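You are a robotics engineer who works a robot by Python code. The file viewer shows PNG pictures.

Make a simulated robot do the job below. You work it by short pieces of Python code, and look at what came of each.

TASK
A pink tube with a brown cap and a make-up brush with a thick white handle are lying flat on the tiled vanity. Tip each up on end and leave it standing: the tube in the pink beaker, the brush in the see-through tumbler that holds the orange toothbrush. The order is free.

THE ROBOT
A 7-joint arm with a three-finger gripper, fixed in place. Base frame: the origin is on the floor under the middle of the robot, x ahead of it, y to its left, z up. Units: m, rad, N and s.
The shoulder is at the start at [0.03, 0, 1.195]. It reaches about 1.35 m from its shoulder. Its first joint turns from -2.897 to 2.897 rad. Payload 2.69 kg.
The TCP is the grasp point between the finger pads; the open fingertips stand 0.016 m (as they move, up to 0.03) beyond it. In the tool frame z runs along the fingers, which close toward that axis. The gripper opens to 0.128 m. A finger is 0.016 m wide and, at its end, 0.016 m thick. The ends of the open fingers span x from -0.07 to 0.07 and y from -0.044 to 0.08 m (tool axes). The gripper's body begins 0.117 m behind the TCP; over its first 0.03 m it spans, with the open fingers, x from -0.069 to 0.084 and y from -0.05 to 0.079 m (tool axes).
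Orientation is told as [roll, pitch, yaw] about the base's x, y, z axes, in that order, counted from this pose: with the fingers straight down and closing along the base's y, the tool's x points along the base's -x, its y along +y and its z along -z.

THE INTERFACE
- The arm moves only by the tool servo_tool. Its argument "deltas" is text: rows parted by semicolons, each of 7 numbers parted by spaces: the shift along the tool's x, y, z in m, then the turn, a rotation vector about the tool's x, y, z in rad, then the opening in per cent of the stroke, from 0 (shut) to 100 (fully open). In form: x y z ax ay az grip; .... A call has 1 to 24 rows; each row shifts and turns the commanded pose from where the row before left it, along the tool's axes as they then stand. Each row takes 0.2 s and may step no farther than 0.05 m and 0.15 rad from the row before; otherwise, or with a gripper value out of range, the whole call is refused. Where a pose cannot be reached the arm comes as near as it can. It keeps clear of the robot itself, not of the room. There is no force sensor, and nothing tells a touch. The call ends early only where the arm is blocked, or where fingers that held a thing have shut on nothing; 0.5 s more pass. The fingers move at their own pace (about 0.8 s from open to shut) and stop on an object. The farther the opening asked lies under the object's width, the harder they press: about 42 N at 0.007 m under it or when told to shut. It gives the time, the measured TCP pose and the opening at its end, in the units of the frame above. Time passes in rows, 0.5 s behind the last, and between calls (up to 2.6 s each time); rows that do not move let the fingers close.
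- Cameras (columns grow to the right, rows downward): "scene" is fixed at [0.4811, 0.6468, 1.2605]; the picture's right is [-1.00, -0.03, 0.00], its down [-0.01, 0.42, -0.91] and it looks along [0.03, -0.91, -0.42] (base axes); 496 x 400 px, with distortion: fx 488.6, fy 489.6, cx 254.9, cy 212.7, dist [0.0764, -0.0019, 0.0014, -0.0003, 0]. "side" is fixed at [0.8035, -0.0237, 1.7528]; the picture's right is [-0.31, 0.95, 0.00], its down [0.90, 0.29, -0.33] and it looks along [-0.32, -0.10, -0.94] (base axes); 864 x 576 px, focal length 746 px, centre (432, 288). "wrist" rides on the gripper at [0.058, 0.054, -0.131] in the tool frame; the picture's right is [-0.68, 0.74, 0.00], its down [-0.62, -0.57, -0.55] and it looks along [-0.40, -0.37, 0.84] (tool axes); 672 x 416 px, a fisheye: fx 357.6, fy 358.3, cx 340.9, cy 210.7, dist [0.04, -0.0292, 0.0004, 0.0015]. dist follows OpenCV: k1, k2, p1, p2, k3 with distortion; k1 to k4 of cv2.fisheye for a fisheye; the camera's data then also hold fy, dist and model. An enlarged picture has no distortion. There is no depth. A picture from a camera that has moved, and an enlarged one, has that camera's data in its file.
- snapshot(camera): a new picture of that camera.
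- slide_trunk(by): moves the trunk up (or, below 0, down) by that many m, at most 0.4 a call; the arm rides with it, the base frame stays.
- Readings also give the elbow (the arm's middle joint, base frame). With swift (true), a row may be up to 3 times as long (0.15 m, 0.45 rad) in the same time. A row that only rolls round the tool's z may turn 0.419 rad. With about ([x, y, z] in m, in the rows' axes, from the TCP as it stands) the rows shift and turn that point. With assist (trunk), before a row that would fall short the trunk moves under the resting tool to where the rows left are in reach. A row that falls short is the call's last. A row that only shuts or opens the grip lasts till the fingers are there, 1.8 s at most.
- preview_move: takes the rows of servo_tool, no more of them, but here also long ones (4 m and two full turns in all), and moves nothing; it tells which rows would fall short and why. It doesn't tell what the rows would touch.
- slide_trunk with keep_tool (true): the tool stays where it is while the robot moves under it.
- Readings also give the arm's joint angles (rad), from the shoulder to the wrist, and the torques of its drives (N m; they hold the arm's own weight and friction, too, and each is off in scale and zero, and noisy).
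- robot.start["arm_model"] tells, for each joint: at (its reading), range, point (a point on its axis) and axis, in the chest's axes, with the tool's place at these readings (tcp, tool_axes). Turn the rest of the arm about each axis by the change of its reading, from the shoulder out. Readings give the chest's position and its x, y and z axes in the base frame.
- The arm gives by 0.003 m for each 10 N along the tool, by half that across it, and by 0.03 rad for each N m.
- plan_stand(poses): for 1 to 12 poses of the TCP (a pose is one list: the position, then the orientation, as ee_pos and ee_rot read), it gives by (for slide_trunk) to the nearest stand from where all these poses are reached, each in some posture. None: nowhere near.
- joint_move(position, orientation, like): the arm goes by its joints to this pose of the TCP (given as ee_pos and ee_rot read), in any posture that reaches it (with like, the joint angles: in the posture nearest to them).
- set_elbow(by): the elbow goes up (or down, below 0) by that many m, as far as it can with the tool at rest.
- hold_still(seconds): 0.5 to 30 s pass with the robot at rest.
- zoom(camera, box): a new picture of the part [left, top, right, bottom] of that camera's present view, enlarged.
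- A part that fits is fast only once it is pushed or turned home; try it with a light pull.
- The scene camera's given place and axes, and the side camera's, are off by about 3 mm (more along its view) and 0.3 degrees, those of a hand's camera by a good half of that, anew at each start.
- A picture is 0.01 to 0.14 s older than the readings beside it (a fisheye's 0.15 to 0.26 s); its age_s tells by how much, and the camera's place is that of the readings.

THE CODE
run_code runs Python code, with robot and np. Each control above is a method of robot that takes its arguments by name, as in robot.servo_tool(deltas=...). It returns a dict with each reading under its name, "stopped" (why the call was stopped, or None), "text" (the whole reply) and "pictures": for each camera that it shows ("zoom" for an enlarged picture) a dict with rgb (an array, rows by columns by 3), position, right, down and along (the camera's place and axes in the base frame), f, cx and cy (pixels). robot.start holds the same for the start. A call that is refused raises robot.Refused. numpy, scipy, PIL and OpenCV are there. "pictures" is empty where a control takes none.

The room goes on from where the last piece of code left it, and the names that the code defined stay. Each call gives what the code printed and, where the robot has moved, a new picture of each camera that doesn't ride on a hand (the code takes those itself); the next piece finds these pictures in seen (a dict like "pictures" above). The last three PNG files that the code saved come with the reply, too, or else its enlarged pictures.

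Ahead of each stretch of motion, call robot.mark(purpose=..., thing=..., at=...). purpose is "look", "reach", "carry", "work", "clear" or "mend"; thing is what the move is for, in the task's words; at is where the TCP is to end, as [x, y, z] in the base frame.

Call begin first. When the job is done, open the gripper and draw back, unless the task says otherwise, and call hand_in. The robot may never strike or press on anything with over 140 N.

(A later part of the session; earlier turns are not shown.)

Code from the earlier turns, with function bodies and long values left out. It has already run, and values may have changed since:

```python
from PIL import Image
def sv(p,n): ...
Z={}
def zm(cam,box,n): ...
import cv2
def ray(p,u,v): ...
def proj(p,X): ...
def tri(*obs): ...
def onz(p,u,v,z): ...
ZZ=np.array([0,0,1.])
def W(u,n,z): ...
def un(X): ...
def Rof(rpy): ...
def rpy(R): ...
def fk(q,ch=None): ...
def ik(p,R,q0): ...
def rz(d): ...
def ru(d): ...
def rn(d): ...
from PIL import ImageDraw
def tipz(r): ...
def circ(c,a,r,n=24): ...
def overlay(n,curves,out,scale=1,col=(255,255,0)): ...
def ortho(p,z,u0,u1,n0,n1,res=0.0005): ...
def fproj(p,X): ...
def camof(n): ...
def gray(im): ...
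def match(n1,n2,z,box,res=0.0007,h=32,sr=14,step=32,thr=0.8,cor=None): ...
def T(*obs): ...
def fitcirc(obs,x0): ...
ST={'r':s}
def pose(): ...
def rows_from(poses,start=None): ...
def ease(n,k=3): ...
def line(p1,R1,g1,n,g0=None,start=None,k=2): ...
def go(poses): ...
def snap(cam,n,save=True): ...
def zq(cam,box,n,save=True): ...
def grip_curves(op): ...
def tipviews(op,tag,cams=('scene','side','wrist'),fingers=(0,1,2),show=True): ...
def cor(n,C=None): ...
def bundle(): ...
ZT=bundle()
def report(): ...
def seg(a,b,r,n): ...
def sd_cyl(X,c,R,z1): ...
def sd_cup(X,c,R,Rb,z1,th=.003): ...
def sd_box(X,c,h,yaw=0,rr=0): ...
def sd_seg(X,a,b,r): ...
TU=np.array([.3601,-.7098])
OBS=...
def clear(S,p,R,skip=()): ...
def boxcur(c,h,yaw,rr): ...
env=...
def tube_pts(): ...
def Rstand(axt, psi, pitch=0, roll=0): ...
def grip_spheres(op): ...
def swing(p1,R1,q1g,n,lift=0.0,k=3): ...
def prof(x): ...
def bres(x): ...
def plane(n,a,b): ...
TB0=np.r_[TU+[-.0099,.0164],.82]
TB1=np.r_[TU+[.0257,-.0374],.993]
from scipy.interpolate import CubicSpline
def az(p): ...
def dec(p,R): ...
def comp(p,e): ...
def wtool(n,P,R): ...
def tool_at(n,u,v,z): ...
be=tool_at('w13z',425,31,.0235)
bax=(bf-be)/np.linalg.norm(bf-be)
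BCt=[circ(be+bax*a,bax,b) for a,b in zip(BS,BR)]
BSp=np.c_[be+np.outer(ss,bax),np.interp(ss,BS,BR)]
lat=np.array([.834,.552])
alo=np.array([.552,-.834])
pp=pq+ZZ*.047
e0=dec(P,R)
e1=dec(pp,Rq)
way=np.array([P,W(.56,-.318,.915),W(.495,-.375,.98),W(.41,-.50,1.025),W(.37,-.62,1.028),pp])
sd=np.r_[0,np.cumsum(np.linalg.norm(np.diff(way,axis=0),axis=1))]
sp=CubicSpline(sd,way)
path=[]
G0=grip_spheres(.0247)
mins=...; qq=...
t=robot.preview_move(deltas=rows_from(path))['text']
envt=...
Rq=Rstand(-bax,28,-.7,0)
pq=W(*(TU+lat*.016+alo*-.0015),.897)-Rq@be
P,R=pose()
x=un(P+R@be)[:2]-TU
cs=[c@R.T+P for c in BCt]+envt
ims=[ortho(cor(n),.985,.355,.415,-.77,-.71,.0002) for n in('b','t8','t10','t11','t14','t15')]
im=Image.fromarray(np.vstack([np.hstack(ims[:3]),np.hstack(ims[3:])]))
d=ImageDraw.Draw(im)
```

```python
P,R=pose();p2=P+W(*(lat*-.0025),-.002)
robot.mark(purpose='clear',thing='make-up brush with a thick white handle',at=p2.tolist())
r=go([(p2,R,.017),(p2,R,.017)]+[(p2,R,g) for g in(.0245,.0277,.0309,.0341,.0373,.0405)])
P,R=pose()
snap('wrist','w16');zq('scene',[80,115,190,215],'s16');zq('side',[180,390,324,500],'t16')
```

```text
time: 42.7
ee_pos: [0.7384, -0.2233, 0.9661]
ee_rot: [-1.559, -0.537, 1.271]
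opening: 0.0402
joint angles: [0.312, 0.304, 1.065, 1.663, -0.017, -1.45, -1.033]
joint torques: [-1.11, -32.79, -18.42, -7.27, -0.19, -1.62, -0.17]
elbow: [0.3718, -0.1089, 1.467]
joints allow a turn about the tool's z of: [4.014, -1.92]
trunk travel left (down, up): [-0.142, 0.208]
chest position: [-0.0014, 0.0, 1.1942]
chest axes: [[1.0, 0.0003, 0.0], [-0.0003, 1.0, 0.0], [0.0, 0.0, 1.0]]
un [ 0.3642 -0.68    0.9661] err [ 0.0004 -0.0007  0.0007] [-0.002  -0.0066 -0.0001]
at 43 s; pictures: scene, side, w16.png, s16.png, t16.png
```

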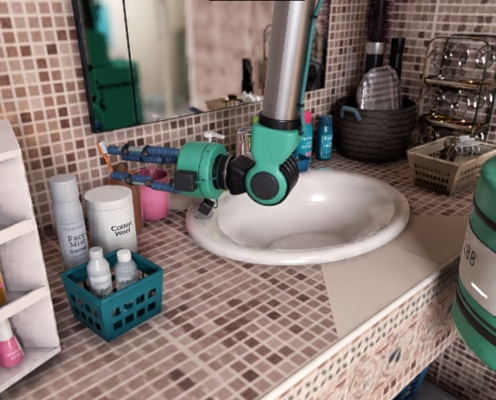

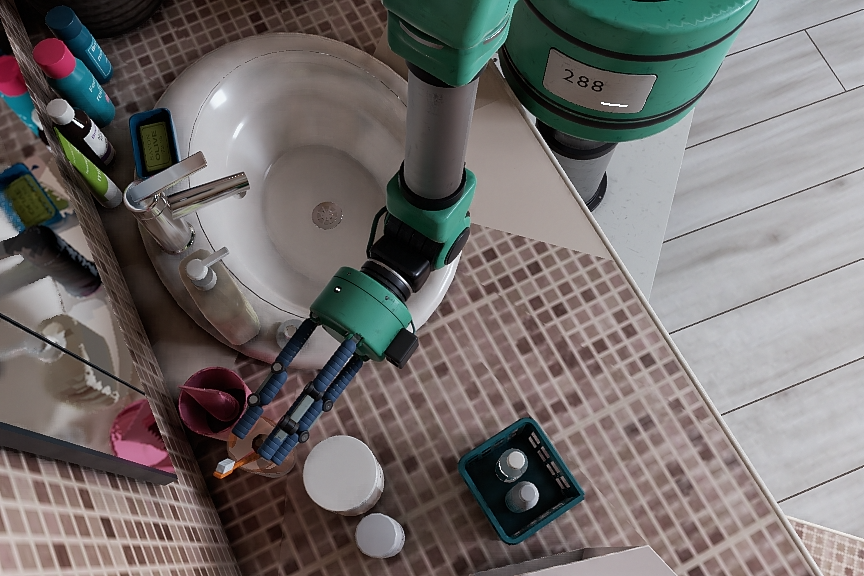

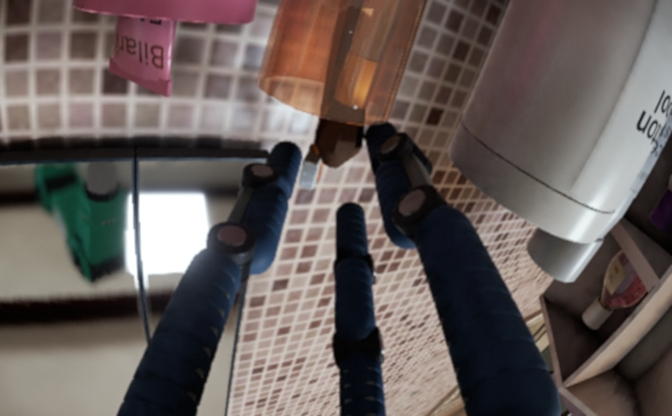

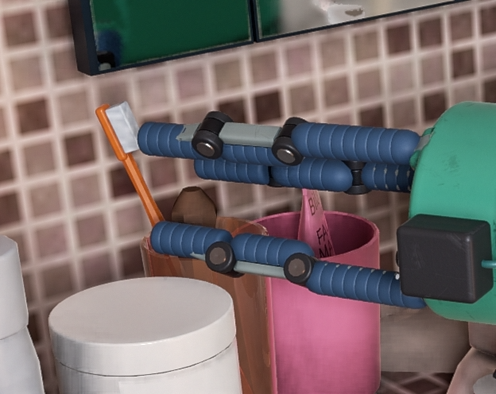

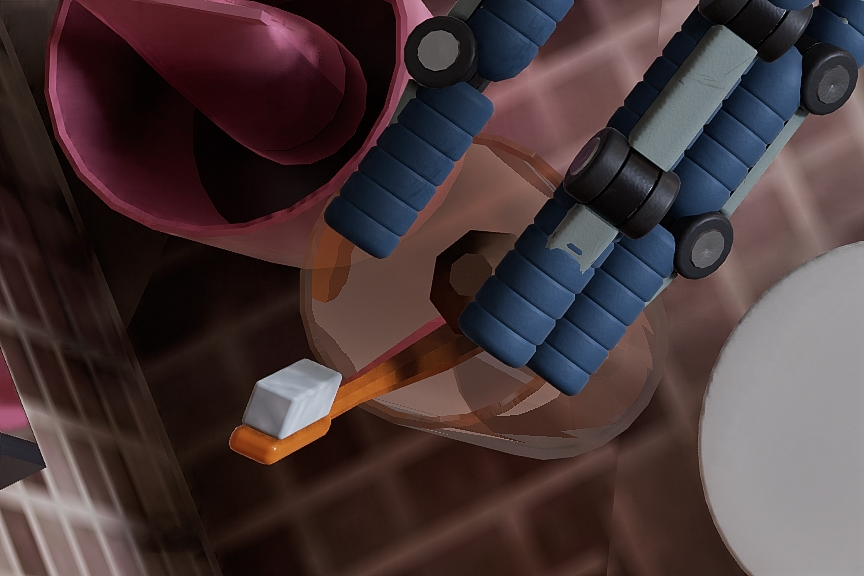

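```python
bt=T(('s16',193,189),('t16',471,274));print('brush top',bt)
OBS['brush']=lambda X:sd_seg(X,bt[0]-[0,0,.012],bt[0]-[0,0,.014],.012)
P,R=pose();back=-R[:,2];path=[]
for f in ease(10,3):
    path.append((P+back*.15*f+ZZ*.08*f,R,.0405+(.128-.0405)*np.clip((f-.3)/.6,0,1)))
mins=[]
for p,R_,g in path:
    a=clear(grip_spheres(g),p,R_);ks=sorted(a,key=a.get)[:2];mins.append(a[ks[0]]);print(un(p),round(g,3),[(k,round(a[k],3)) for k in ks])
t=robot.preview_move(deltas=rows_from(path))['text'];print(t)
if t.startswith('every') and min(mins)>0.001:
    robot.mark(purpose='clear',thing='make-up brush with a thick white handle',at=path[-1][0].tolist())
    r=go(path)
    snap('wrist','w17');zq('scene',[92,135,178,228],'s17');zq('side',[160,350,330,500],'t17')
```

```text
brush top (array([ 0.3682, -0.701 ,  0.9582]), [0.0001, 0.0001])
[ 0.3617 -0.6753  0.969 ] 0.04 [('brush', 0.001), ('tumbler', 0.008)]
[ 0.3566 -0.6659  0.9748] 0.04 [('brush', 0.004), ('tumbler', 0.014)]
[ 0.3491 -0.6517  0.9836] 0.04 [('brush', 0.018), ('tumbler', 0.025)]
[ 0.3389 -0.6328  0.9952] 0.049 [('cotton', 0.036), ('brush', 0.039)]
[ 0.3288 -0.6139  1.0069] 0.07 [('cotton', 0.042), ('tumbler', 0.06)]
[ 0.3187 -0.595   1.0185] 0.09 [('cotton', 0.055), ('sink', 0.075)]
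[ 0.3086 -0.5761  1.0302] 0.111 [('cotton', 0.073), ('sink', 0.087)]
[ 0.301  -0.562   1.0389] 0.127 [('cotton', 0.09), ('pump', 0.092)]
[ 0.296  -0.5525  1.0447] 0.128 [('pump', 0.097), ('sink', 0.101)]
[ 0.2934 -0.5478  1.0476] 0.128 [('pump', 0.1), ('sink', 0.104)]
every row is in reach
at 43 s; pictures: scene, side
```

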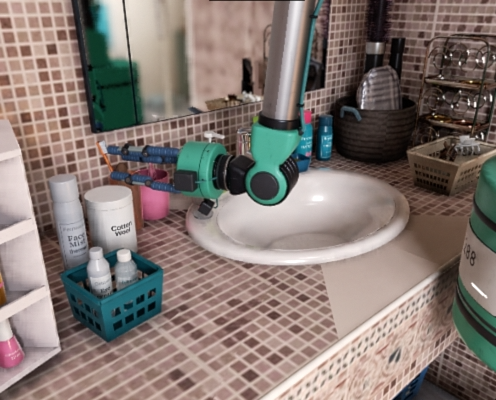

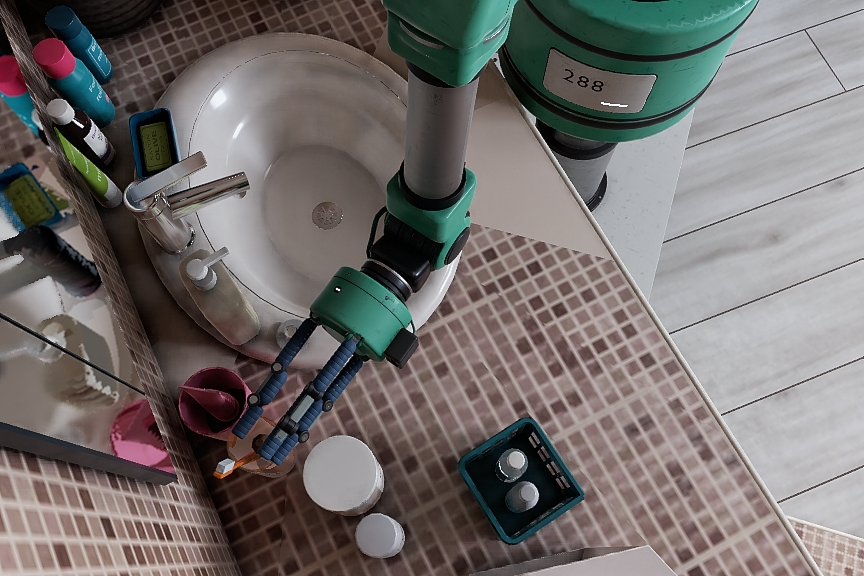

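```python
path=[(p+W(*(lat*.002),0),R_,g) for p,R_,g in path]
robot.mark(purpose='clear',thing='make-up brush with a thick white handle',at=path[-1][0].tolist())
r=go(path)
snap('wrist','w17');zq('scene',[92,135,178,228],'s17');zq('side',[160,350,330,500],'t17')
```

```text
time: 45.2
ee_pos: [0.5955, -0.1775, 1.0453]
ee_rot: [-1.55, -0.534, 1.268]
opening: 0.1274
joint angles: [0.311, -0.003, 1.089, 2.047, -0.016, -1.546, -1.037]
joint torques: [-1.01, -24.18, -15.55, -6.51, -0.19, -1.6, -0.16]
elbow: [0.2799, -0.0792, 1.5554]
joints allow a turn about the tool's z of: [4.014, -1.92]
trunk travel left (down, up): [-0.142, 0.208]
chest position: [-0.0014, 0.0001, 1.1942]
chest axes: [[1.0, 0.0003, 0.0], [-0.0003, 1.0, -0.0001], [0.0, 0.0001, 1.0]]
un [ 0.2956 -0.5466  1.0453] err [ 0.0005  0.0001 -0.0023] [-0.0006  0.0083  0.0016]
at 45 s; pictures: scene, side, w17.png, s17.png, t17.png
```

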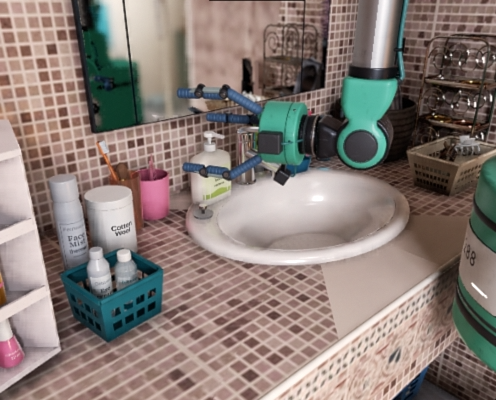

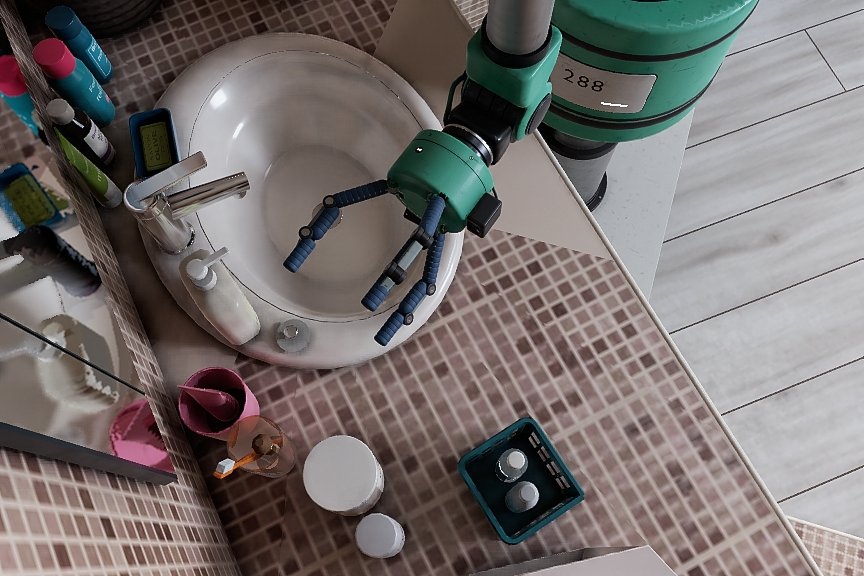

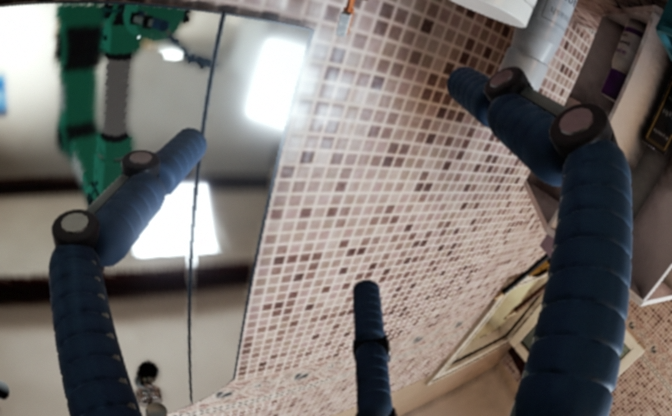

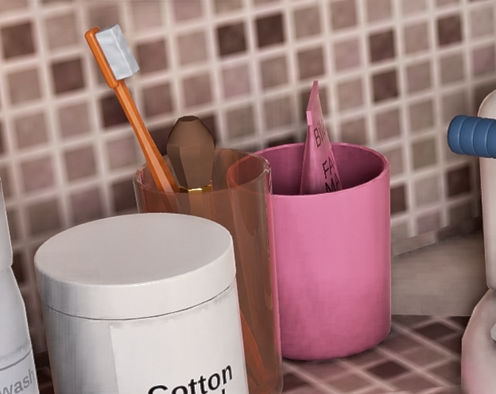

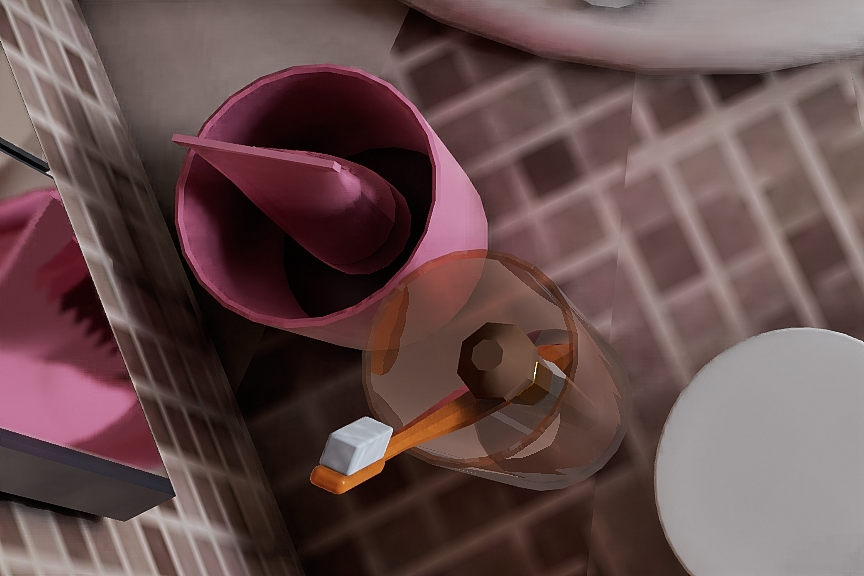

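```python
print('brush top',T(('s17',188,118),('t17',487,354)),'tube top',T(('s17',316,81),('t17',173,137)),'counter',ZT)
snap('side','tE',False);snap('scene','sE',False)
for a,b in(('side','tE'),('scene','sE')):
    d=np.abs(cv2.GaussianBlur(Z[a]['rgb'],(0,0),1).astype(int)-cv2.GaussianBlur(Z[b]['rgb'],(0,0),1));Image.fromarray(np.clip(d*3,0,255).astype(np.uint8)).save('diff_%s.png'%a)
```

```text
brush top (array([ 0.3684, -0.7011,  0.9586]), [0.0002, 0.0002]) tube top (array([ 0.2649, -0.7607,  0.9392]), [0.0, 0.0]) counter 0.8133146459361509
at 45 s; pictures: diff_side.png, diff_scene.png
```

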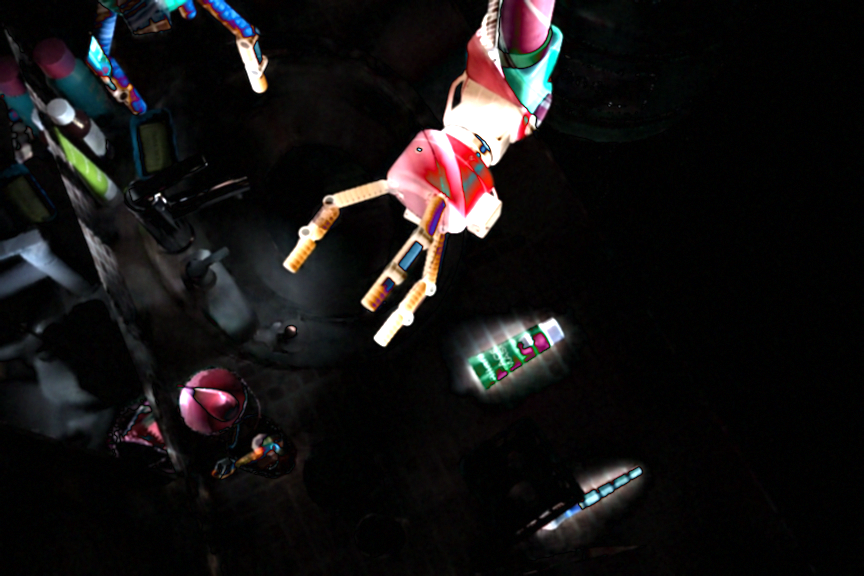

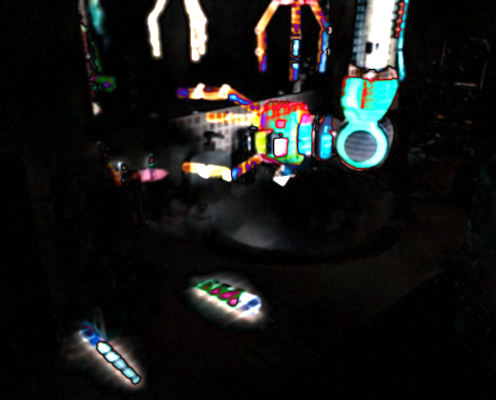

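Request:
hand_in()

```text
Handed in.
```

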